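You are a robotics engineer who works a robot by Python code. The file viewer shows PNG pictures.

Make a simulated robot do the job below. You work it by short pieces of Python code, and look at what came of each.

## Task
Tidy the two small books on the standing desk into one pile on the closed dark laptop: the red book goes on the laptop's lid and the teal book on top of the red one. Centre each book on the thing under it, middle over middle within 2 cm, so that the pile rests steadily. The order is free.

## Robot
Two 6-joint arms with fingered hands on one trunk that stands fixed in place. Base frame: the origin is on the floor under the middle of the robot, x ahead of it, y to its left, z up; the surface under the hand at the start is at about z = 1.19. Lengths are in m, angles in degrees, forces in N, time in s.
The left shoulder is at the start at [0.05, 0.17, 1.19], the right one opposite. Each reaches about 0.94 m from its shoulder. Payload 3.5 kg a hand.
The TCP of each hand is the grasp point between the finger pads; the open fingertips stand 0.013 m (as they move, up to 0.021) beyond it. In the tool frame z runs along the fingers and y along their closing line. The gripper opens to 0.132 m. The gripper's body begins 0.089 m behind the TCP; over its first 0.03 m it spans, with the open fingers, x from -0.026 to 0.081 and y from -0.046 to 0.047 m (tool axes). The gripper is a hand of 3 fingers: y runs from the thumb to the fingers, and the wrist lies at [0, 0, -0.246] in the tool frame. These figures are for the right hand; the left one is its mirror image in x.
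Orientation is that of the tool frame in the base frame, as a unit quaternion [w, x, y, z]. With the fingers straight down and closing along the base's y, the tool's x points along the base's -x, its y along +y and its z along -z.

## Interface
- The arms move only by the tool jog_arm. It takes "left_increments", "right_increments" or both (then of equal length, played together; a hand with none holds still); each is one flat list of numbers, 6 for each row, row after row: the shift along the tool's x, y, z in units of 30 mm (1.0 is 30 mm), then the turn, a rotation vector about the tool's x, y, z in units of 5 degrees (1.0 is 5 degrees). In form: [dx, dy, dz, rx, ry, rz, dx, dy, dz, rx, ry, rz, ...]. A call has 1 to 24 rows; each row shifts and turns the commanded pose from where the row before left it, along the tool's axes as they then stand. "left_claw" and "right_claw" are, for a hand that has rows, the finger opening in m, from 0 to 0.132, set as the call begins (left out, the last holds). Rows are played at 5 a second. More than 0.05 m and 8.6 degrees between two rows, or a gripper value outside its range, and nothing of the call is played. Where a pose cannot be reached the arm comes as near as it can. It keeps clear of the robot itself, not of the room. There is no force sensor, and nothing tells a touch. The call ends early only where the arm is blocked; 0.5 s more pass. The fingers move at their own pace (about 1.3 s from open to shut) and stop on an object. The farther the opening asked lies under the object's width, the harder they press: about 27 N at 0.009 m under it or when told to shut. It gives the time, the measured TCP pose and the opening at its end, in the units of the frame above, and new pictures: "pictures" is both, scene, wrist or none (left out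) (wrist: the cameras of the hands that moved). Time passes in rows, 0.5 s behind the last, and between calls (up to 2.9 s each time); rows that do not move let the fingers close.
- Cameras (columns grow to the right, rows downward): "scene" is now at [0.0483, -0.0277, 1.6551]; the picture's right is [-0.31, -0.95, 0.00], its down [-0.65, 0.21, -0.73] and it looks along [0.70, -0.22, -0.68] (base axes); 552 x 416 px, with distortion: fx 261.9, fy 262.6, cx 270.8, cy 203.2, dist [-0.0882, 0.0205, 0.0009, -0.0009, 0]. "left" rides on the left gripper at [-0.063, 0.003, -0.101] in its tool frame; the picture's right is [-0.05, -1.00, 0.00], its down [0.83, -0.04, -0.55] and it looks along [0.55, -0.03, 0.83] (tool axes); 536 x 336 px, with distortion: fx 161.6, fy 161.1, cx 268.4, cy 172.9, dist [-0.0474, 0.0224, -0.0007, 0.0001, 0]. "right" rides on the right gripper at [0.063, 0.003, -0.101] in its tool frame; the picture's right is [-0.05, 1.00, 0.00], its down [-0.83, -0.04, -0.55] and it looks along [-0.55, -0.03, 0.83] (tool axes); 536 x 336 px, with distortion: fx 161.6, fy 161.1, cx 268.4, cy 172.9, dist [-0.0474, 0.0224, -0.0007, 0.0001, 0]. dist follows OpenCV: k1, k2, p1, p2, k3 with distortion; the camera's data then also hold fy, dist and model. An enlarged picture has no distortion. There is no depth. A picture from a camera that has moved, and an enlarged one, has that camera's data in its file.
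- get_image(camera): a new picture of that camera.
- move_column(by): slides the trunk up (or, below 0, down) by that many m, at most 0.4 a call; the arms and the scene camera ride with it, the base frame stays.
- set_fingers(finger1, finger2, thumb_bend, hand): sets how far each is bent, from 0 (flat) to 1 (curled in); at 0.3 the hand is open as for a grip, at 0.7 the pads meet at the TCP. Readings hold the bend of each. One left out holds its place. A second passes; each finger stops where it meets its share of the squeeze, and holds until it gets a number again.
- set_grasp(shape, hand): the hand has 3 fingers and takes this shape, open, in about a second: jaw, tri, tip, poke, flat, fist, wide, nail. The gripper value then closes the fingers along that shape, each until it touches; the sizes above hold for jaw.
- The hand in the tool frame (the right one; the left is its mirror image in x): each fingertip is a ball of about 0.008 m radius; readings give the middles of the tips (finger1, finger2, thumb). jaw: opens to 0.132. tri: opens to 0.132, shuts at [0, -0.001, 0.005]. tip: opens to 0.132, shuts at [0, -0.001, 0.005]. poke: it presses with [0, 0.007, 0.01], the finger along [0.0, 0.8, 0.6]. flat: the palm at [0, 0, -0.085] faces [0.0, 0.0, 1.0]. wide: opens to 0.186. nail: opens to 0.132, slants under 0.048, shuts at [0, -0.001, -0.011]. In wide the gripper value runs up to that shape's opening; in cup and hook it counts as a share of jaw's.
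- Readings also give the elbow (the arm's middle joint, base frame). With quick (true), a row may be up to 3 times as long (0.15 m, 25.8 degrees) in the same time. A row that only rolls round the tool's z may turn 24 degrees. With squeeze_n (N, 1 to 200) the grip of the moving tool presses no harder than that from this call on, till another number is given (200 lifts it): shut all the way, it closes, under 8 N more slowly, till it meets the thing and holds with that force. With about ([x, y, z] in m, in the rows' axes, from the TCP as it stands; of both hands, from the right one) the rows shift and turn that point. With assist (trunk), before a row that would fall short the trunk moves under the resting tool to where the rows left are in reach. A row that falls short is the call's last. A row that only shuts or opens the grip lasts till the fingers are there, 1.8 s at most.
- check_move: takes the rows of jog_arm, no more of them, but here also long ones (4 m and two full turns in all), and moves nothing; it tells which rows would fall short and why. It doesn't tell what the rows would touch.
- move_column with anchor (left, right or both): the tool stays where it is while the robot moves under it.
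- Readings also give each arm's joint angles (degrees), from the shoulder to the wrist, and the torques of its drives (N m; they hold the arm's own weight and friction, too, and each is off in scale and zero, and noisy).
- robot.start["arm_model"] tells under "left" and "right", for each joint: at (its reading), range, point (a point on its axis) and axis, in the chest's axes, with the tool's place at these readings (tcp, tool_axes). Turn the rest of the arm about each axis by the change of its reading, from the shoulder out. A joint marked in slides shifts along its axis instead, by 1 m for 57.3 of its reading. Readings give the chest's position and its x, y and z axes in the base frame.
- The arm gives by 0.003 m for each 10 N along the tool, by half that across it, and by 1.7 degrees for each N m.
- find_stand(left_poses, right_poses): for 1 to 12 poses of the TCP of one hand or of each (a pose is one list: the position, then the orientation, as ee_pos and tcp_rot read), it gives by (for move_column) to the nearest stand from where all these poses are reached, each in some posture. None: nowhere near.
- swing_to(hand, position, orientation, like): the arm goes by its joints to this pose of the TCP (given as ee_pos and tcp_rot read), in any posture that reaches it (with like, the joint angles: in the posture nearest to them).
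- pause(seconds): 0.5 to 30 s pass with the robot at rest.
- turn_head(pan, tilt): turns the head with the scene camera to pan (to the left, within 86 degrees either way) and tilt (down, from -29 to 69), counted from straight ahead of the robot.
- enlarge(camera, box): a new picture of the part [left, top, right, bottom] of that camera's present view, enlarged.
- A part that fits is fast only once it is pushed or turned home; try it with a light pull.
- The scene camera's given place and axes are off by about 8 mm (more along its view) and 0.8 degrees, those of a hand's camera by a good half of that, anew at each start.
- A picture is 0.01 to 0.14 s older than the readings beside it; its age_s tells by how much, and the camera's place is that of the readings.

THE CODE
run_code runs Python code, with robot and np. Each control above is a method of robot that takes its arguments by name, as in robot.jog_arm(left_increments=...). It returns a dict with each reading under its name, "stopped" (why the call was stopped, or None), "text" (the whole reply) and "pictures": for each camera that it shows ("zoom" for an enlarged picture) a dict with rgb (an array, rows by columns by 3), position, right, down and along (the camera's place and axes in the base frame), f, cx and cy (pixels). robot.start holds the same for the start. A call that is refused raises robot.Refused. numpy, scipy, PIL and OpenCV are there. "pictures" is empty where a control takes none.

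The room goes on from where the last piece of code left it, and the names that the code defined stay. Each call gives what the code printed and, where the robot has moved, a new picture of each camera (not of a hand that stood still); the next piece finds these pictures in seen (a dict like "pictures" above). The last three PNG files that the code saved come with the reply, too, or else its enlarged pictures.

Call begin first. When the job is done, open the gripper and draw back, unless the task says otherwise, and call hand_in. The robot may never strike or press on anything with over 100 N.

Request:
begin()

```text
The code runs in /workdir/runs/start0.
time_s: 0.0
left_ee_pos: [0.6832, 0.1704, 1.2206]
left_tcp_rot: [-0.002, -0.001, 1.0, 0.0]
left_width: 0.1318
left_shape: jaw
left_bend: [0.3, 0.3, 0.3]
left_fingertips: [[-0.0117, 0.0747, 0.0056], [0.0123, 0.0746, 0.0055], [-0.0001, -0.0754, 0.0037]]
left_joint angles: [0.0, 113.3, 0.0, 15.4, 0.0, -113.3, 90.0]
left_joint torques: [0.9, 12.57, -1.27, 10.15, -0.14, -0.03, 0.15]
left_elbow: [0.5888, 0.1659, 1.4201]
right_ee_pos: [0.6823, -0.1708, 1.2209]
right_tcp_rot: [0.0, 0.001, 1.0, 0.0]
right_width: 0.132
right_shape: jaw
right_bend: [0.3, 0.3, 0.3]
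right_fingertips: [[0.0119, 0.0745, 0.005], [-0.0116, 0.0744, 0.0056], [0.0005, -0.0748, 0.004]]
right_joint angles: [0.0, 113.3, 0.0, 15.4, 0.0, -113.3, -90.0]
right_joint torques: [-0.99, 13.57, 1.28, 9.58, -0.02, 0.29, 0.06]
right_elbow: [0.5909, -0.1716, 1.4207]
trunk travel left (down, up): [-0.675, 0.035]
chest position: [0.0018, 0.0003, 1.1957]
chest axes: [[1.0, 0.0, -0.0012], [0.0, 1.0, 0.0], [0.0012, 0.0, 1.0]]
head pan, tilt: [-17.8, 42.9]
at 0 s; pictures: scene, right, left
```

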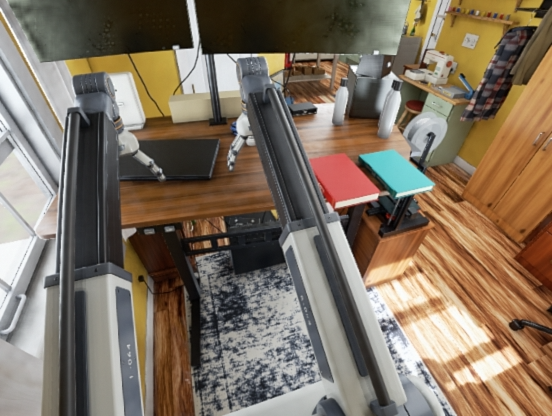

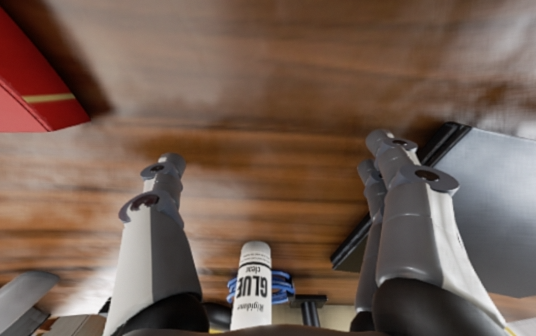

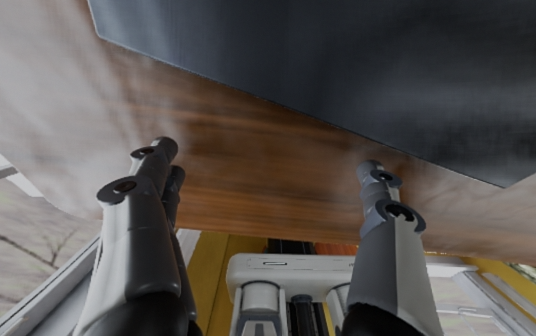

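```python
import json
print(robot.start.keys())
print(robot.start["arm_model"])
from PIL import Image
def save(p,name,s=1):
    im=Image.fromarray(np.asarray(p['rgb']).astype(np.uint8))
    if s!=1: im=im.resize((int(im.width*s),int(im.height*s)),Image.LANCZOS)
    im.save(name)
for k,v in robot.start['pictures'].items():
    print(k,{a:b for a,b in v.items() if a!='rgb'})
z1=robot.enlarge(camera='scene',box=[290,130,450,250])
z2=robot.enlarge(camera='scene',box=[90,100,270,235])
print(z1['text'])
print({a:b for a,b in z1['pictures']['zoom'].items() if a!='rgb'})
```

```text
dict_keys(['stopped', 'text', 'time_s', 'left_ee_pos', 'left_tcp_rot', 'left_width', 'left_shape', 'left_bend', 'left_fingertips', 'left_joint angles', 'left_joint torques', 'left_elbow', 'right_ee_pos', 'right_tcp_rot', 'right_width', 'right_shape', 'right_bend', 'right_fingertips', 'right_joint angles', 'right_joint torques', 'right_elbow', 'trunk travel left (down, up)', 'chest position', 'chest axes', 'head pan, tilt', 'pictures', 'arm_model'])
{'left': {'at': [0.0, 113.32, 0.0, 15.37, 0.0, -113.31, 90.0], 'range': [[-107.0, 107.0], [38.0, 138.0], [0.0, 0.0], [0.0, 16.0], [-164.0, 164.0], [-115.0, 115.0], [-172.0, 172.0]], 'point': [[0.0487, 0.17, -0.1352], [0.0486, 0.17, -0.0052], [0.3239, 0.17, 0.1139], [0.5884, 0.17, 0.2283], [0.5884, 0.17, 0.2283], [0.6802, 0.17, 0.268], [0.6803, 0.17, 0.203]], 'axis': [[-0.0012, 0.0, 1.0], [0.0, -1.0, 0.0], [0.0, 0.0, 0.0], [0.9178, 0.0, 0.397], [-0.9178, 0.0, -0.397], [0.0, -1.0, 0.0], [-0.0014, 0.0, 1.0]], 'slides': [False, False, False, True, False, False, False], 'tcp': [0.6806, 0.17, 0.0217], 'tool_axes': [[-1.0, 0.0, -0.0014], [0.0, 1.0, 0.0], [0.0014, 0.0, -1.0]]}, 'right': {'at': [-0.01, 113.29, 0.0, 15.35, -0.02, -113.27, -90.0], 'range': [[-107.0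, 107.0], [38.0, 138.0], [0.0, 0.0], [0.0, 16.0], [-164.0, 164.0], [-115.0, 115.0], [-172.0, 172.0]], 'point': [[0.0487, -0.17, -0.1352], [0.0486, -0.17, -0.0052], [0.324, -0.17, 0.1138], [0.5883, -0.1699, 0.228], [0.5883, -0.1699, 0.228], [0.6801, -0.1699, 0.2676], [0.6802, -0.17, 0.2026]], 'axis': [[0.0012, 0.0, -1.0], [0.0001, -1.0, 0.0], [0.0, 0.0, 0.0], [0.918, 0.0001, 0.3966], [0.918, 0.0001, 0.3966], [0.0, -1.0, 0.0003], [0.0016, -0.0003, -1.0]], 'slides': [False, False, False, True, False, False, False], 'tcp': [0.6805, -0.17, 0.0213], 'tool_axes': [[-1.0, 0.0, -0.0016], [0.0, 1.0, -0.0003], [0.0016, -0.0003, -1.0]]}}
scene {'position': array([ 0.0483, -0.0277,  1.6551]), 'right': array([-3.063e-01, -9.519e-01,  4.000e-04]), 'down': array([-0.649 ,  0.2086, -0.7317]), 'along': array([ 0.6964, -0.2244, -0.6817]), 'f': 261.9, 'cx': 270.8, 'cy': 203.2, 'fy': 262.6, 'dist': array([-0.0882,  0.0205,  0.0009, -0.0009,  0.    ]), 'model': 'radial', 'age_s': 0.039}
right {'position': array([ 0.6211, -0.1671,  1.3204]), 'right': array([5.180e-02, 9.987e-01, 4.000e-04]), 'down': array([ 0.8311, -0.0434,  0.5545]), 'along': array([ 0.5538, -0.0284, -0.8322]), 'f': 161.6, 'cx': 268.4, 'cy': 172.9, 'fy': 161.1, 'dist': array([-0.0474,  0.0224, -0.0007,  0.0001,  0.    ]), 'model': 'radial', 'age_s': 0.024}
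left {'position': array([0.7461, 0.1718, 1.3194]), 'right': array([ 0.052 , -0.9987, -0.0014]), 'down': array([-0.8295, -0.044 ,  0.5569]), 'along': array([-0.5562, -0.0278, -0.8306]), 'f': 161.6, 'cx': 268.4, 'cy': 172.9, 'fy': 161.1, 'dist': array([-0.0474,  0.0224, -0.0007,  0.0001,  0.    ]), 'model': 'radial', 'age_s': 0.038}
3.26 times; it has an f, cx and cy of its own
{'position': array([ 0.0483, -0.0277,  1.6551]), 'right': array([-3.063e-01, -9.519e-01,  4.000e-04]), 'down': array([-0.649 ,  0.2086, -0.7317]), 'along': array([ 0.6964, -0.2244, -0.6817]), 'f': 855.1, 'cx': -62.8, 'cy': 254.5, 'age_s': 0.039}
at 0 s; pictures: 002_zoom.png, 003_zoom.png
```

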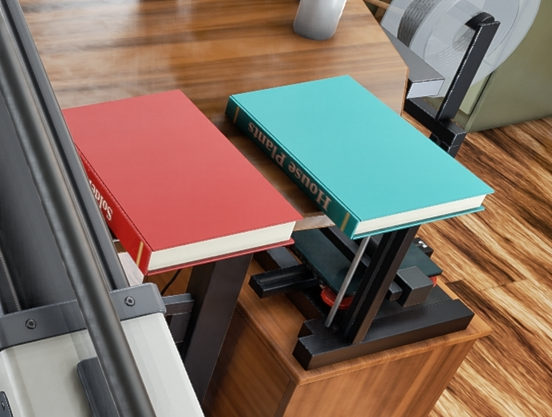

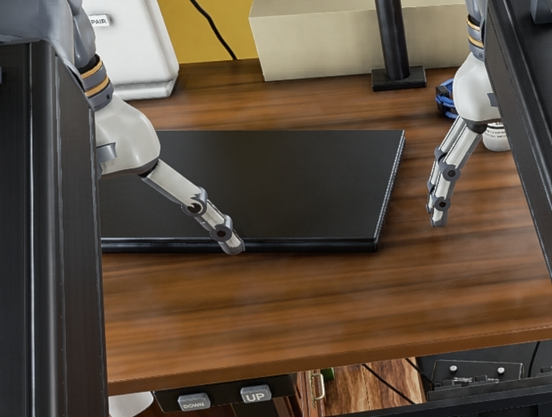

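```python
import cv2
from scipy.spatial.transform import Rotation as Rot
np.set_printoptions(precision=4,suppress=True)
def ray(p,u,v):
    fy=p.get('fy',p['f'])
    if 'dist' in p and p['dist'] is not None:
        K=np.array([[p['f'],0,p['cx']],[0,fy,p['cy']],[0,0,1.]])
        xy=cv2.undistortPointsIter(np.array([[[u,v]]],float),K,np.array(p['dist'],float),None,None,(3,100,1e-9))[0,0]
    else: xy=[(u-p['cx'])/p['f'],(v-p['cy'])/fy]
    d=xy[0]*np.array(p['right'])+xy[1]*np.array(p['down'])+np.array(p['along'])
    return np.array(p['position']),d/np.linalg.norm(d)
def onz(p,u,v,z):
    o,d=ray(p,u,v); return o+d*(z-o[2])/d[2]
def proj(p,X):
    X=np.atleast_2d(X)-np.array(p['position'])
    c=np.stack([X@p['right'],X@p['down'],X@p['along']],1)
    fy=p.get('fy',p['f'])
    K=np.array([[p['f'],0,p['cx']],[0,fy,p['cy']],[0,0,1.]])
    d=np.array(p['dist'],float) if 'dist' in p else np.zeros(5)
    return cv2.projectPoints(c,np.zeros(3),np.zeros(3),K,d)[0][:,0]
def tri(obs):
    A=np.zeros((3,3));b=np.zeros(3)
    rs=[ray(*o) for o in obs]
    for o,d in rs:
        M=np.eye(3)-np.outer(d,d);A+=M;b+=M@o
    X=np.linalg.solve(A,b)
    return X,[np.linalg.norm(np.cross(X-o,d)) for o,d in rs]
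Z1=z1['pictures']['zoom'];Z2=z2['pictures']['zoom']
for z in (1.21,1.22):
    print('z',z)
    T=[onz(Z1,u,v,z) for u,v in [(229,96),(347,75),(495,191),(359,222)]]
    print('teal',np.array(T),[np.linalg.norm(T[i]-T[(i+1)%4]) for i in range(4)])
    R=[onz(Z1,u,v,z) for u,v in [(62,110),(180,90),(303,218),(151,252)]]
    print('red',np.array(R),[np.linalg.norm(R[i]-R[(i+1)%4]) for i in range(4)])
print('lap',np.array([onz(Z2,u,v,1.21) for u,v in [(160,131),(404,130),(376,240),(102,240)]]))
print('edge',np.array([onz(Z2,u,v,1.19) for u,v in [(110,384),(550,330)]]),onz(Z1,320,218,1.19),onz(Z1,408,66,1.19))
P=robot.start['pictures']
print(onz(P['left'],97,36,1.21),onz(P['left'],503,187,1.21))
print(onz(P['right'],455,123,1.21),onz(P['right'],333,265,1.21))
print(onz(P['right'],90,119,1.19),onz(P['right'],50,131,1.22))
```

```text
z 1.21
teal [[ 0.6289 -0.507   1.21  ]
 [ 0.6266 -0.6384  1.21  ]
 [ 0.435  -0.6387  1.21  ]
 [ 0.4364 -0.5056  1.21  ]] [np.float64(0.13145824275128373), np.float64(0.19158205205251147), np.float64(0.133095511945246), np.float64(0.19254007301258733)]
red [[ 0.6556 -0.3456  1.21  ]
 [ 0.6526 -0.4679  1.21  ]
 [ 0.4542 -0.4661  1.21  ]
 [ 0.4556 -0.331   1.21  ]] [np.float64(0.12225349514282016), np.float64(0.198388399735232), np.float64(0.13510141959598743), np.float64(0.200589744204189)]
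z 1.22
teal [[ 0.6159 -0.4962  1.22  ]
 [ 0.6136 -0.6247  1.22  ]
 [ 0.4263 -0.625   1.22  ]
 [ 0.4277 -0.4949  1.22  ]] [np.float64(0.1285047886342026), np.float64(0.18727780464625413), np.float64(0.13010527352814316), np.float64(0.1882143018822215)]
red [[ 0.642  -0.3385  1.22  ]
 [ 0.639  -0.458   1.22  ]
 [ 0.4451 -0.4563  1.22  ]
 [ 0.4464 -0.3242  1.22  ]] [np.float64(0.11950684281429125), np.float64(0.1939312350590867), np.float64(0.1320661147297554), np.float64(0.19608312222701096)]
lap [[ 0.9482  0.1642  1.21  ]
 [ 0.8638 -0.1065  1.21  ]
 [ 0.6613 -0.045   1.21  ]
 [ 0.7419  0.2061  1.21  ]]
edge [[ 0.56    0.1896  1.19  ]
 [ 0.5106 -0.1729  1.19  ]] [ 0.4681 -0.4993  1.19  ] [ 0.6481 -0.7381  1.19  ]
[0.7543 0.2622 1.21  ] [ 0.6686 -0.0351  1.21  ]
[ 0.6598 -0.0396  1.21  ] [ 0.851  -0.0904  1.21  ]
[ 0.6481 -0.3128  1.19  ] [ 0.6485 -0.3087  1.22  ]
at 0 s; pictures: none, as the robot has not moved
```

```python
r=robot.move_column(by=0.03)
print(r['text'])
h1=robot.turn_head(pan=0,tilt=20); save(h1['pictures']['scene'],'a.png',2)
h2=robot.turn_head(pan=45,tilt=30); save(h2['pictures']['scene'],'b.png',2)
h3=robot.turn_head(pan=-45,tilt=35); save(h3['pictures']['scene'],'c.png',2)
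print(h3['text'])
```

```text
time_s: 1.1
left_ee_pos: [0.6847, 0.1703, 1.2503]
left_tcp_rot: [-0.002, -0.001, 1.0, 0.0]
left_width: 0.1318
left_shape: jaw
left_bend: [0.3, 0.3, 0.3]
left_fingertips: [[-0.0117, 0.0747, 0.0056], [0.0123, 0.0746, 0.0055], [-0.0001, -0.0754, 0.0037]]
left_joint angles: [0.0, 113.4, 0.0, 15.4, 0.0, -113.5, 90.0]
left_joint torques: [0.87, 13.01, -1.28, 10.1, -0.12, -0.09, 0.16]
left_elbow: [0.5902, 0.169, 1.4533]
right_ee_pos: [0.6839, -0.1709, 1.25]
right_tcp_rot: [-0.001, 0.001, 1.0, 0.0]
right_width: 0.132
right_shape: jaw
right_bend: [0.3, 0.3, 0.3]
right_fingertips: [[0.0119, 0.0745, 0.005], [-0.0116, 0.0744, 0.0056], [0.0005, -0.0748, 0.004]]
right_joint angles: [0.0, 113.4, 0.0, 15.4, 0.0, -113.5, -90.0]
right_joint torques: [-0.56, 13.47, 1.33, 10.11, -0.03, 0.15, 0.03]
right_elbow: [0.5904, -0.1685, 1.4502]
trunk travel left (down, up): [-0.705, 0.005]
chest position: [0.0001, 0.0002, 1.2222]
chest axes: [[1.0, 0.0, -0.0013], [0.0, 1.0, 0.0], [0.0013, 0.0, 1.0]]
head pan, tilt: [-17.8, 42.9]
time_s: 5.9
left_ee_pos: [0.6846, 0.1703, 1.2507]
left_tcp_rot: [-0.002, -0.001, 1.0, 0.0]
left_width: 0.1318
left_shape: jaw
left_bend: [0.3, 0.3, 0.3]
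left_fingertips: [[-0.0117, 0.0747, 0.0056], [0.0123, 0.0746, 0.0055], [-0.0001, -0.0754, 0.0037]]
left_joint angles: [0.0, 113.5, 0.0, 15.4, 0.0, -113.5, 90.0]
left_joint torques: [1.0, 12.39, -1.38, 10.27, -0.11, 0.0, 0.13]
left_elbow: [0.5902, 0.169, 1.4533]
right_ee_pos: [0.6838, -0.1709, 1.2503]
right_tcp_rot: [-0.001, 0.001, 1.0, 0.0]
right_width: 0.132
right_shape: jaw
right_bend: [0.3, 0.3, 0.3]
right_fingertips: [[0.0119, 0.0745, 0.005], [-0.0116, 0.0744, 0.0056], [0.0005, -0.0748, 0.004]]
right_joint angles: [0.0, 113.4, 0.0, 15.4, 0.0, -113.5, -90.0]
right_joint torques: [-0.71, 13.59, 0.68, 10.17, -0.01, 0.27, 0.03]
right_elbow: [0.5904, -0.1685, 1.4502]
trunk travel left (down, up): [-0.705, 0.005]
chest position: [-0.0, 0.0002, 1.2223]
chest axes: [[1.0, 0.0, -0.0012], [0.0, 1.0, 0.0], [0.0012, 0.0, 1.0]]
head pan, tilt: [-45.0, 35.0]
at 6 s; pictures: scene, right, left, a.png, b.png, c.png
```

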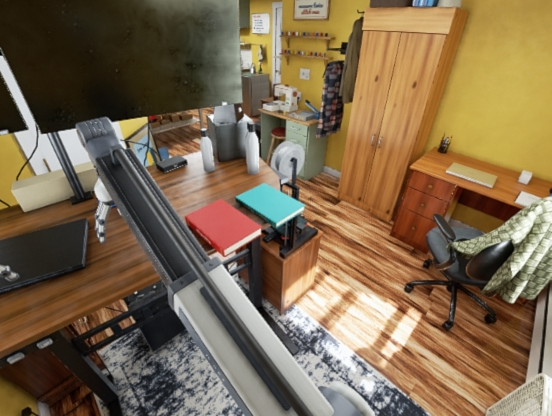

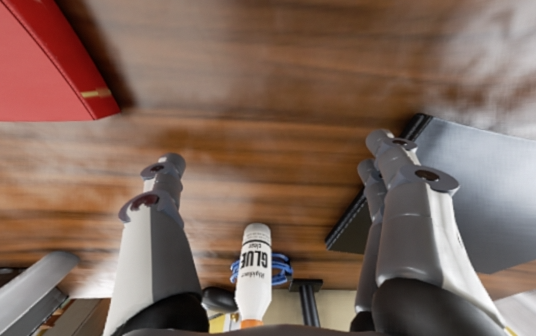

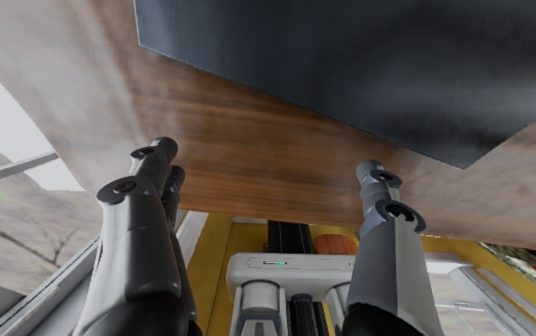

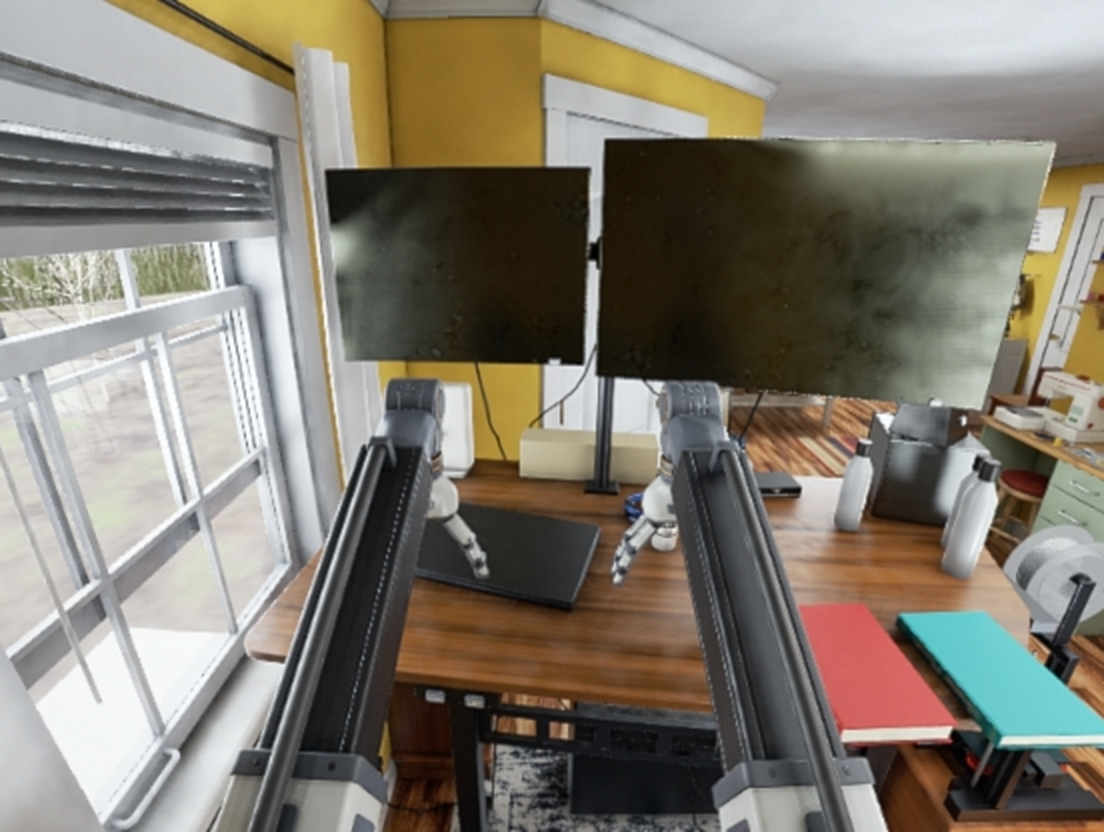

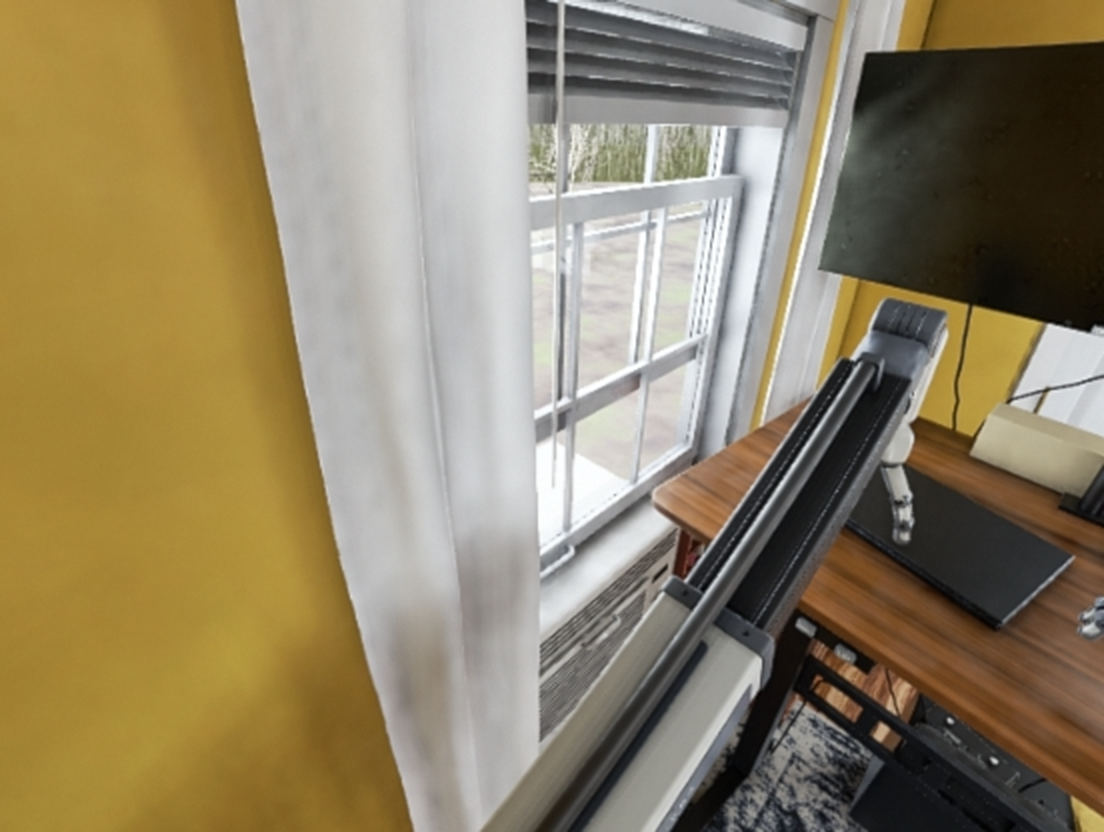

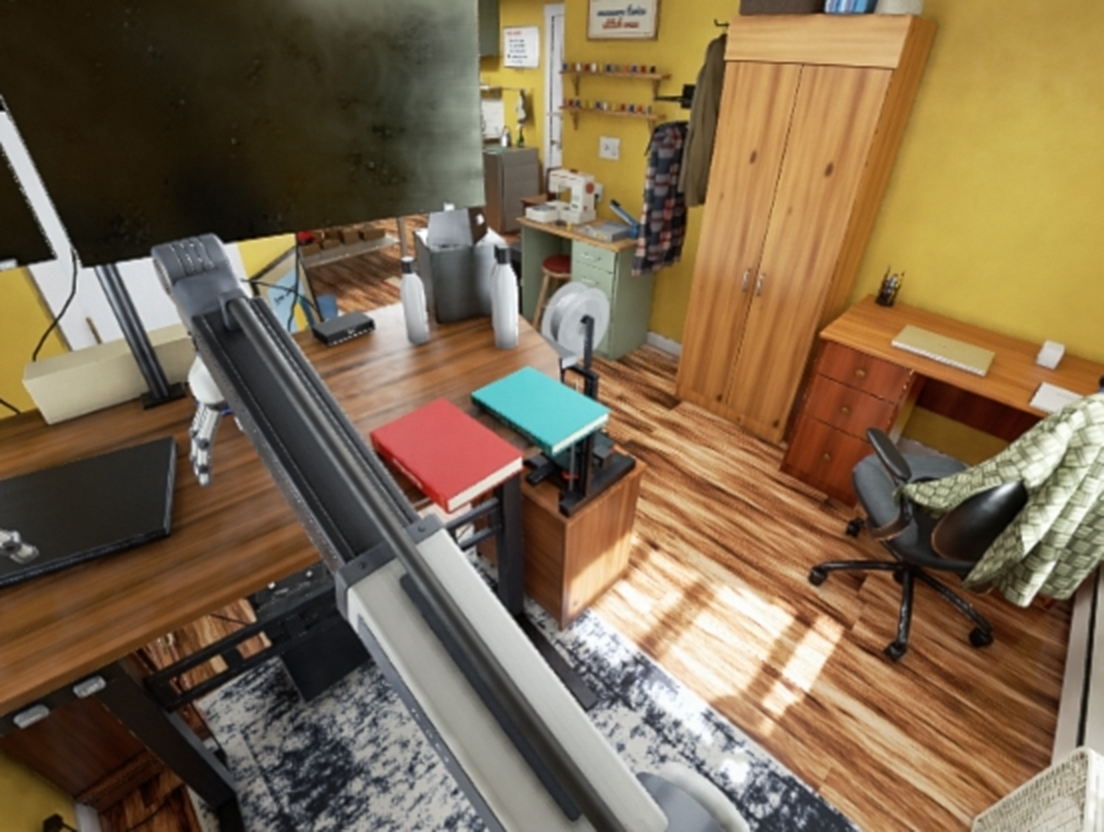

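```python
def q2R(q): return Rot.from_quat([q[1],q[2],q[3],q[0]]).as_matrix()
def R2q(R):
    q=Rot.from_matrix(R).as_quat(); return [float(q[3]),float(q[0]),float(q[1]),float(q[2])]
def Rz(a): return Rot.from_euler('z',a,degrees=True).as_matrix()
def Ry(a): return Rot.from_euler('y',a,degrees=True).as_matrix()
def Rx(a): return Rot.from_euler('x',a,degrees=True).as_matrix()
R0=np.diag([-1.,1,-1])
def ori(yaw,tilt,roll=0): return Rz(yaw)@Ry(-tilt)@R0@Rz(roll)
ST=h3
def pose(h): return np.array(ST[h+'_ee_pos']),q2R(ST[h+'_tcp_rot'])
def mkrows(p0,Ra,way,step=0.02,ang=5,ease=True):
    rows=[];p=p0.copy();R=Ra.copy()
    for (p1,R1) in way:
        p1=np.array(p1,float)
        rv=Rot.from_matrix(R.T@R1).as_rotvec()
        n=int(max(1,np.ceil(np.linalg.norm(p1-p)/step-1e-6),np.ceil(np.degrees(np.linalg.norm(rv))/ang-1e-6)))
        dp=(p1-p)/n; dR=Rot.from_rotvec(rv/n).as_matrix()
        for i in range(n):
            rows.append(list(R.T@dp/0.03)+list(np.degrees(rv/n)/5))
            R=R@dR;p=p+dp
    return rows
def show(h):
    p,R=pose(h)
    print(h,'t',ST['time_s'],'p',p,'z',R[:,2],'y',R[:,1],'w',ST[h+'_width'],'J',ST[h+'_joint angles'],'stopped',ST['stopped'])
def go(h,way,step=0.02,ang=5,**kw):
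    global ST
    p,R=pose(h)
    rows=mkrows(p,R,way,step,ang)
    for i in range(0,len(rows),24):
        ST=robot.jog_arm(**{h+'_increments':[float(x) for r in rows[i:i+24] for x in r]},**kw)
        if ST['stopped']:
            print('STOP',ST['text']);break
    show(h)
    return ST
def chk(h,way,step=0.1,ang=20):
    p,R=pose(h)
    rows=mkrows(p,R,way,step,ang)
    r=robot.check_move(**{h+'_increments':[float(x) for r in rows for x in r]})
    print(len(rows),r['text'])
def ik(h,p,R):
    s=np.array([0.0487,0.17 if h=='left' else -0.17,ST['chest position'][2]-0.0052])
    w=np.array(p)-0.246*R[:,2]; d=w-s; L=np.linalg.norm(d)
    return dict(L=round(L,3),yaw=round(np.degrees(np.arctan2(d[1],d[0])),1),pitch=round(np.degrees(np.arcsin(d[2]/L)),1),wrist=round(np.degrees(np.arccos(d@R[:,2]/L)),1))
H1=h1['pictures']['scene'];H3=h3['pictures']['scene'];H2=h2['pictures']['scene']
print('pole',onz(H1,301,245,1.19),'deskL',onz(H1,125,326,1.19),'bottle',onz(H1,479,287,1.19),onz(H1,424,264,1.19),'glue',onz(H1,332,274,1.19))
for x in (0.85,0.9,0.95,1.0):
    out=[]
    for u,v in [(172,180),(292,182),(299,187),(494,205)]:
        o,d=ray(H1,u,v);out.append(o+d*(x-o[0])/d[0])
    print(np.array(out))
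print(ik('left',*pose('left')))
print(ik('left',(0.76,0.1,1.33),ori(0,40)))
chk('left',[((0.76,0.1,1.33),ori(0,40))])
```

```text
pole [ 1.0153 -0.1237  1.19  ] deskL [0.5756 0.3854 1.19  ] bottle [ 0.7253 -0.6791  1.19  ] [ 0.8652 -0.5657  1.19  ] glue [ 0.8134 -0.2088  1.19  ]
[[ 0.85    0.3099  1.5109]
 [ 0.85   -0.0652  1.5037]
 [ 0.85   -0.0876  1.4876]
 [ 0.85   -0.7598  1.4281]]
[[ 0.9     0.3296  1.4975]
 [ 0.9    -0.0694  1.4897]
 [ 0.9    -0.0932  1.4726]
 [ 0.9    -0.8083  1.4093]]
[[ 0.95    0.3493  1.484 ]
 [ 0.95   -0.0736  1.4758]
 [ 0.95   -0.0988  1.4577]
 [ 0.95   -0.8567  1.3906]]
[[ 1.      0.3691  1.4706]
 [ 1.     -0.0777  1.4619]
 [ 1.     -0.1044  1.4427]
 [ 1.     -0.9051  1.3719]]
{'L': np.float64(0.696), 'yaw': np.float64(0.0), 'pitch': np.float64(23.7), 'wrist': np.float64(113.9)}
{'L': np.float64(0.634), 'yaw': np.float64(-7.2), 'pitch': np.float64(28.4), 'wrist': np.float64(78.7)}
3 every row is in reach
left fingertips at the last pose, as now bent (base frame): [[0.77, 0.173, 1.334], [0.752, 0.173, 1.318], [0.76, 0.024, 1.327]]
at 6 s; pictures: scene
```

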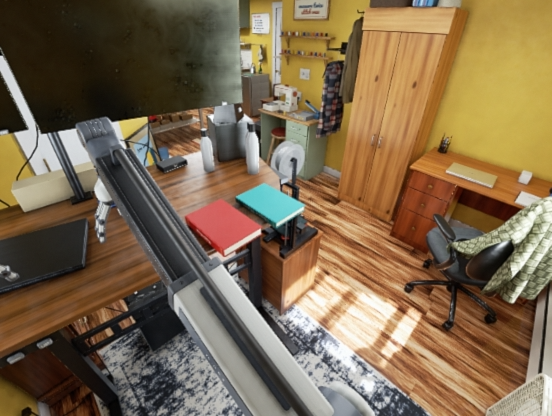

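```python
go('left',[((0.70,0.15,1.28),ori(0,15)),((0.76,0.1,1.33),ori(0,40))])
LA=robot.get_image(camera='left')['pictures']['left']; save(LA,'a.png',2)
ST=robot.turn_head(pan=0,tilt=38)
```

```text
left t 8.6 p [0.7564 0.0989 1.3303] z [ 0.6446 -0.0012 -0.7646] y [-0.0012  1.     -0.0026] w 0.1318 J [-7.3, 118.2, 0.0, 11.8, -4.7, -78.3, 96.7] stopped None
at 10 s; pictures: scene, left, a.png
```

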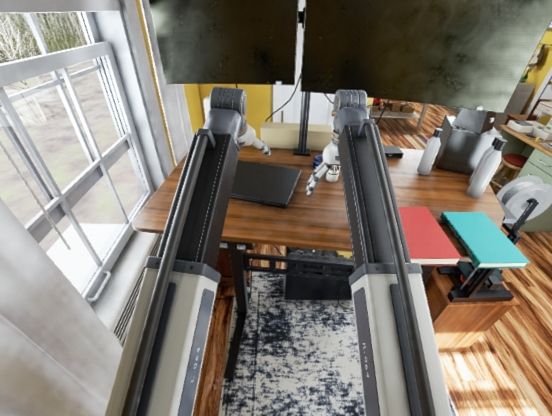

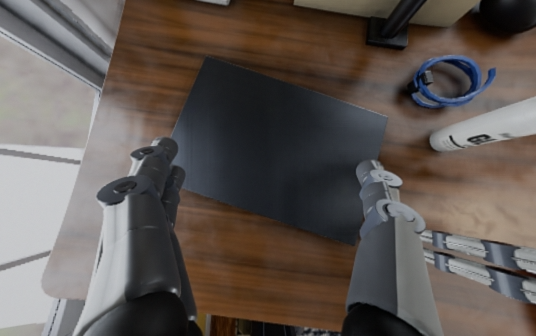

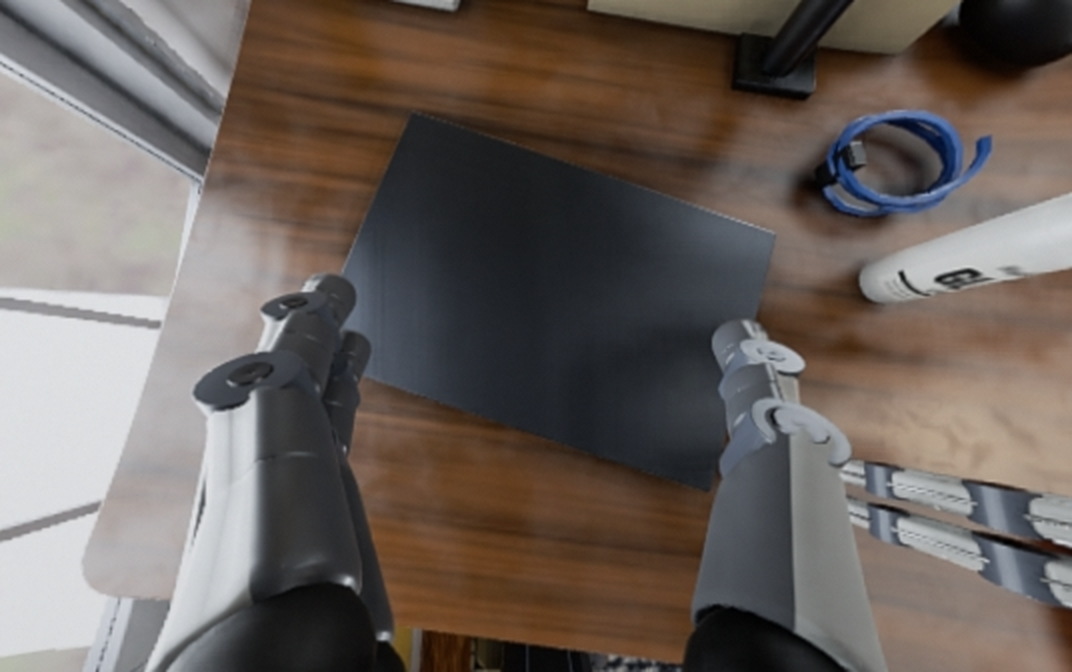

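```python
go('left',[((0.79,0.09,1.30),ori(-10,40))],left_claw=0.01)
ST=robot.pause(seconds=1.0)
LB=robot.get_image(camera='left')['pictures']['left']; save(LB,'a.png',2)
go('left',[((0.72,0.19,1.30),ori(-10,50))])
ST=robot.pause(seconds=0.5)
LC=robot.get_image(camera='left')['pictures']['left']; save(LC,'b.png',2)
```

```text
left t 11.3 p [0.7905 0.0923 1.3012] z [ 0.6375 -0.1056 -0.7632] y [0.1731 0.9849 0.0083] w 0.0781 J [-5.1, 114.5, 0.0, 12.7, 3.0, -74.3, 85.2] stopped None
left t 14.6 p [0.7203 0.1888 1.2977] z [ 0.7512 -0.1358 -0.646 ] y [ 0.1736  0.9848 -0.0051] w 0.0099 J [6.1, 115.7, 0.0, 6.8, 13.6, -67.6, 74.4] stopped None
at 15 s; pictures: scene, left, a.png, b.png
```

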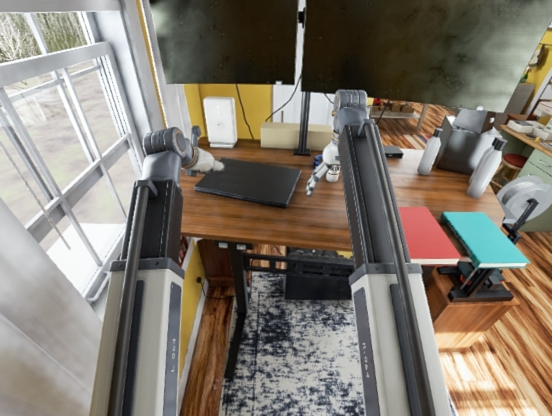

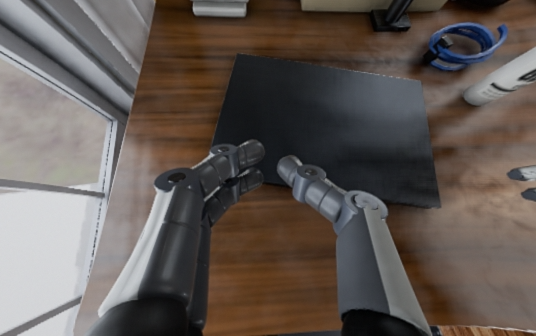

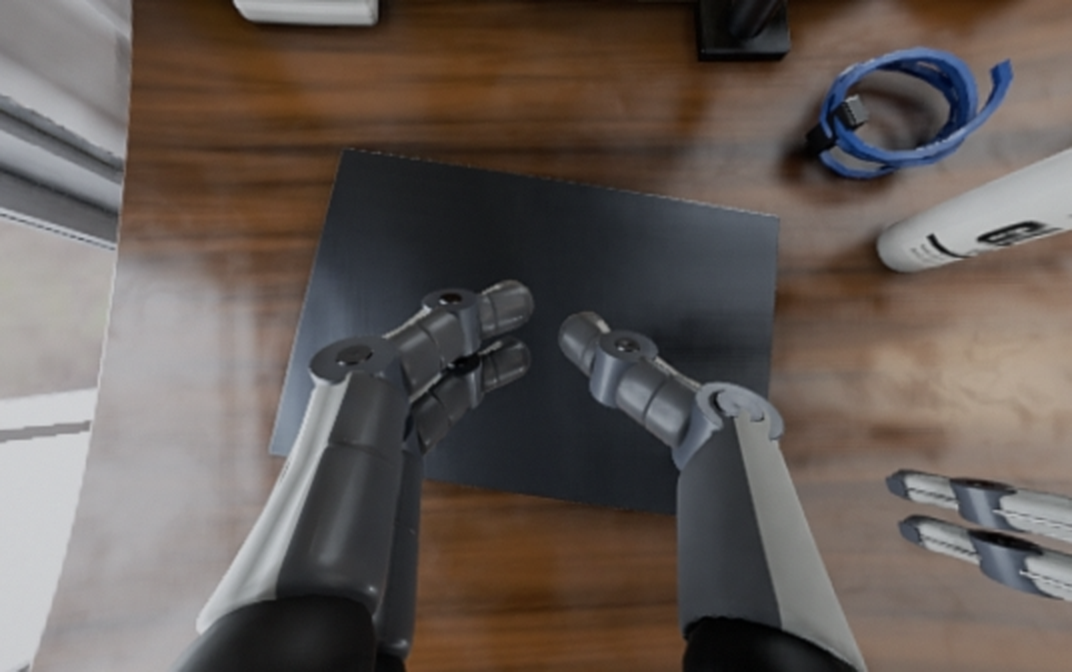

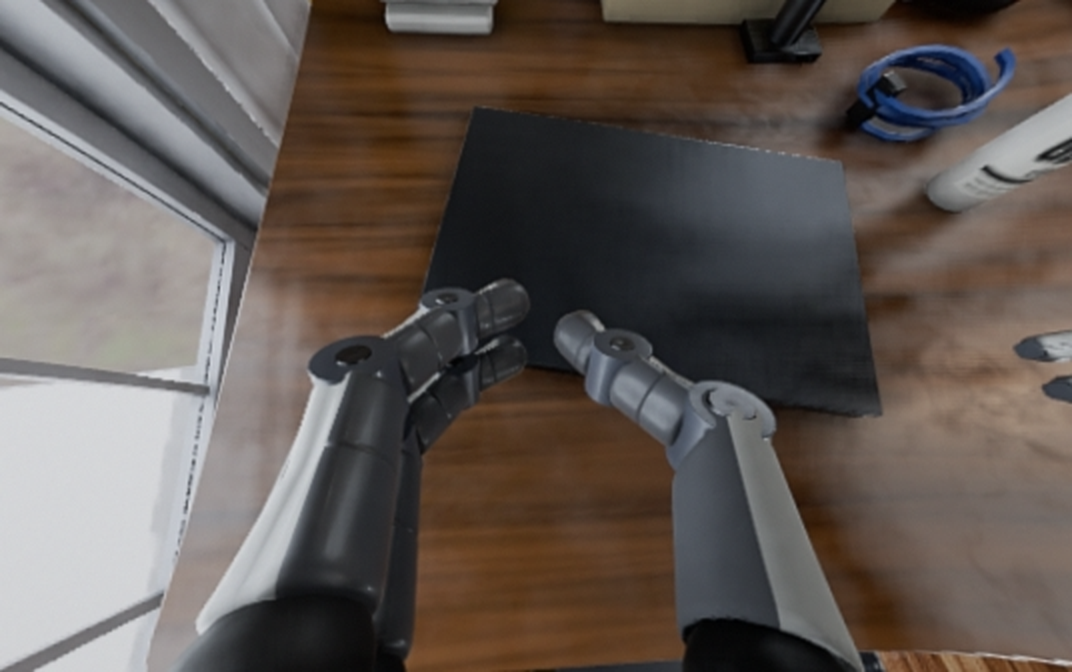

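```python
L0=P['left']
FL=tri([(LA,206,56),(LB,171.5,74.5),(LC,237,53.3)])
FR=tri([(LA,387.5,117),(LB,389.5,108),(LC,420.5,80.3)])
NR=tri([(LA,355,245),(LC,441,207.5),(L0,503,187)])
NL=tri([(LB,134.5,226.5),(L0,97,36)])
for a in (FL,FR,NR,NL): print(a)
C=np.array([a[0] for a in (FL,FR,NR,NL)])
print(C.mean(0),[np.linalg.norm(C[i]-C[(i+1)%4]) for i in range(4)])
go('left',[((0.60,0.33,1.30),ori(10,45))])
ST=robot.turn_head(pan=5,tilt=35)
S1=ST['pictures']['scene']
z=robot.enlarge(camera='scene',box=[200,135,350,248]);ZL=z['pictures']['zoom'];save(ZL,'a.png',2)
```

```text
(array([0.9527, 0.2029, 1.2101]), [np.float64(0.001173463066981366), np.float64(0.0013759313164694183), np.float64(0.000579559656494611)])
(array([ 0.8668, -0.0939,  1.2109]), [np.float64(0.0004591551442245617), np.float64(0.0007825163106963457), np.float64(0.00032893936449661647)])
(array([ 0.6657, -0.04  ,  1.2068]), [np.float64(0.000894877851582076), np.float64(0.0014930937603919374), np.float64(0.0011195021918314386)])
(array([0.7537, 0.2567, 1.2176]), [np.float64(0.000601168971269112), np.float64(0.0006011689712689897)])
[0.8097 0.0814 1.2114] [np.float64(0.30902918966711357), np.float64(0.20823705188383687), np.float64(0.30964351866694245), np.float64(0.20623138785112638)]
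left t 18.3 p [0.6008 0.3311 1.3002] z [ 0.6989  0.113  -0.7062] y [-0.1658  0.9861 -0.0062] w 0.0099 J [19.3, 122.2, 0.0, 3.0, 7.3, -77.7, 81.8] stopped None
at 19 s; pictures: scene, right, left, a.png
```

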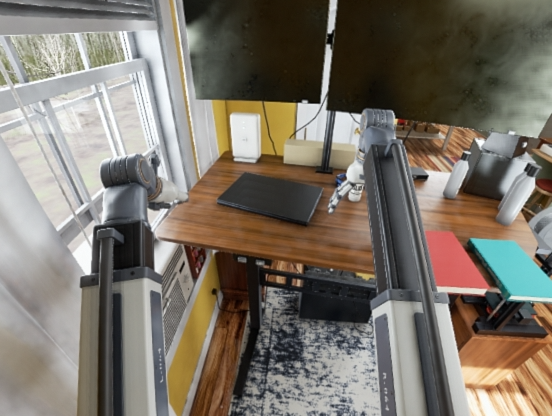

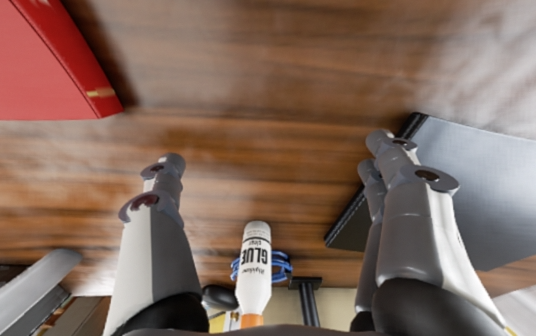

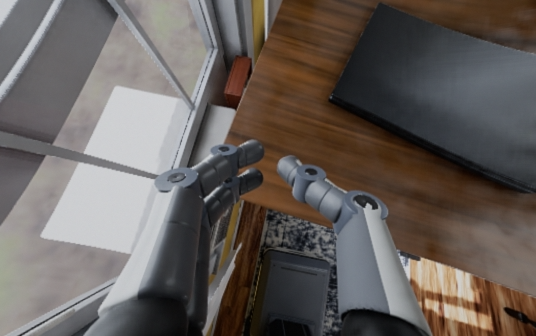

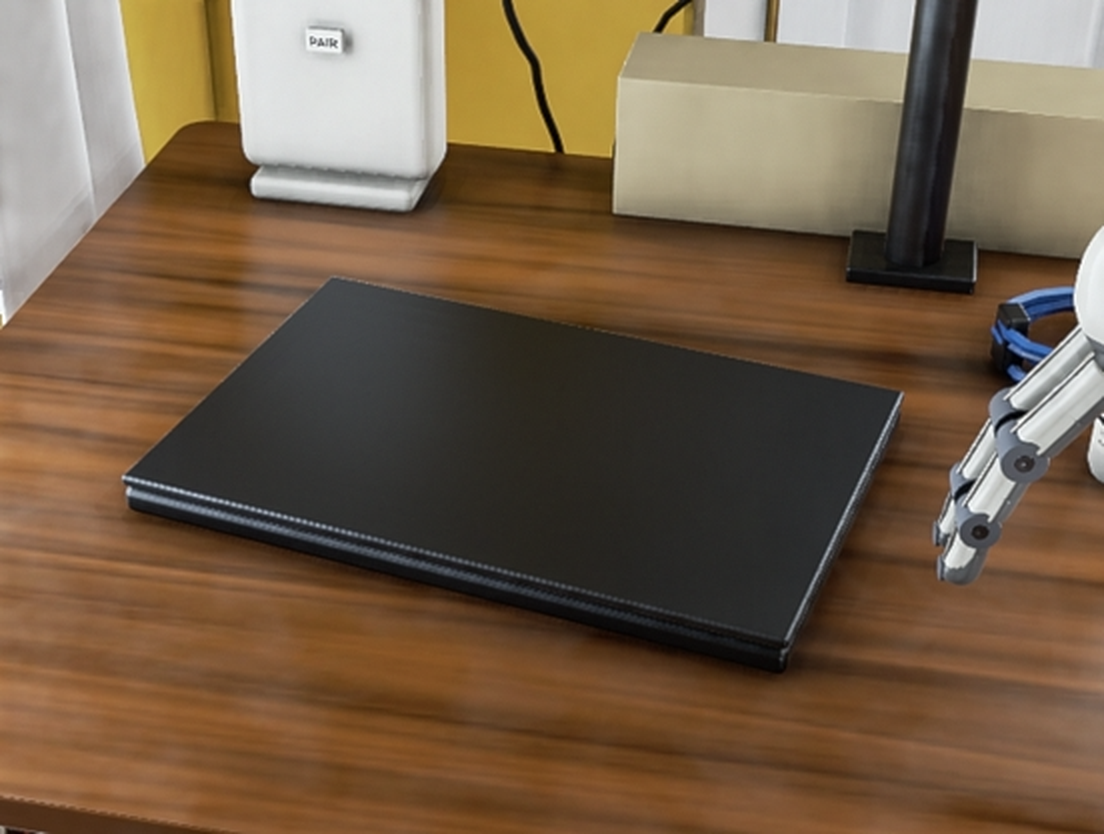

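```python
way=[((0.65,-0.19,1.28),ori(0,15)),((0.60,-0.25,1.34),ori(0,30)),((0.60,-0.25,1.34),ori(0,30,90)),((0.60,-0.25,1.34),ori(0,30,180)),((0.56,-0.39,1.32),ori(0,35,180))]
chk('right',way,ang=45)
go('right',way,ang=8)
ST=robot.pause(seconds=0.5)
RA=robot.get_image(camera='right')['pictures']['right']; save(RA,'a.png',2)
ST=robot.turn_head(pan=-35,tilt=40)
```

```text
8 every row is in reach
right fingertips at the last pose, as now bent (base frame): [[0.572, -0.465, 1.318], [0.553, -0.465, 1.304], [0.562, -0.316, 1.312]]
right t 29.1 p [ 0.5595 -0.3913  1.3153] z [ 0.5739  0.     -0.8189] y [ 0. -1.  0.] w 0.132 J [31.0, 124.4, 0.0, 5.7, 17.2, -93.3, 64.9] stopped None
at 31 s; pictures: scene, right, a.png
```

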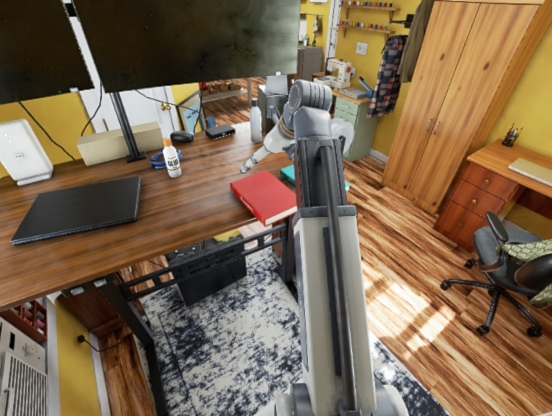

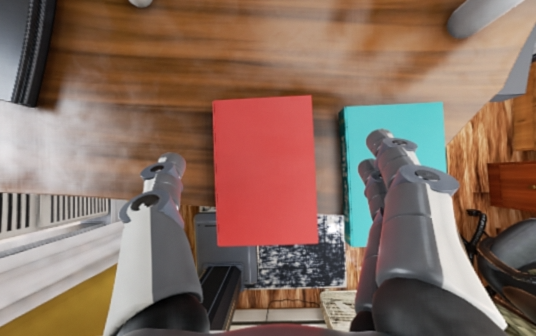

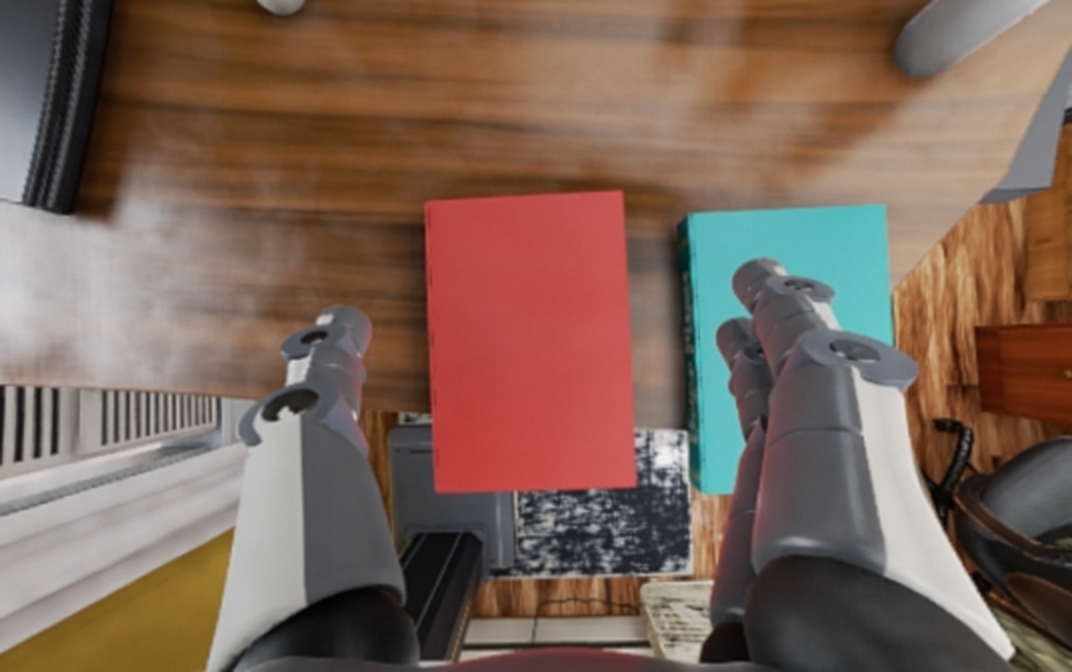

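```python
go('right',[((0.55,-0.55,1.32),ori(0,35,180))])
ST=robot.pause(seconds=0.5)
RB=robot.get_image(camera='right')['pictures']['right']; save(RB,'a.png',2)
go('right',[((0.66,-0.48,1.30),ori(0,30,180))])
ST=robot.pause(seconds=0.5)
RC=robot.get_image(camera='right')['pictures']['right']; save(RC,'b.png',2)
go('right',[((0.56,-0.25,1.29),ori(0,35,180))])
ST=robot.pause(seconds=0.5)
RD=robot.get_image(camera='right')['pictures']['right']; save(RD,'c.png',2)
```

```text
right t 33.7 p [ 0.5515 -0.5489  1.3196] z [ 0.5687  0.0081 -0.8225] y [ 0.0094 -1.     -0.0033] w 0.132 J [46.6, 119.7, 0.0, 10.4, 24.9, -94.0, 50.4] stopped None
right t 36.2 p [ 0.6587 -0.4811  1.3011] z [ 0.5041 -0.003  -0.8637] y [-0.0044 -1.      0.0009] w 0.132 J [32.5, 116.8, 0.0, 12.8, 15.5, -90.4, 61.5] stopped None
right t 39.7 p [ 0.5619 -0.2493  1.29  ] z [ 0.5708  0.0006 -0.8211] y [ 0.0019 -1.      0.0006] w 0.132 J [12.2, 125.5, 0.0, 2.6, 7.1, -91.3, 79.9] stopped None
at 40 s; pictures: scene, right, a.png, b.png, c.png
```

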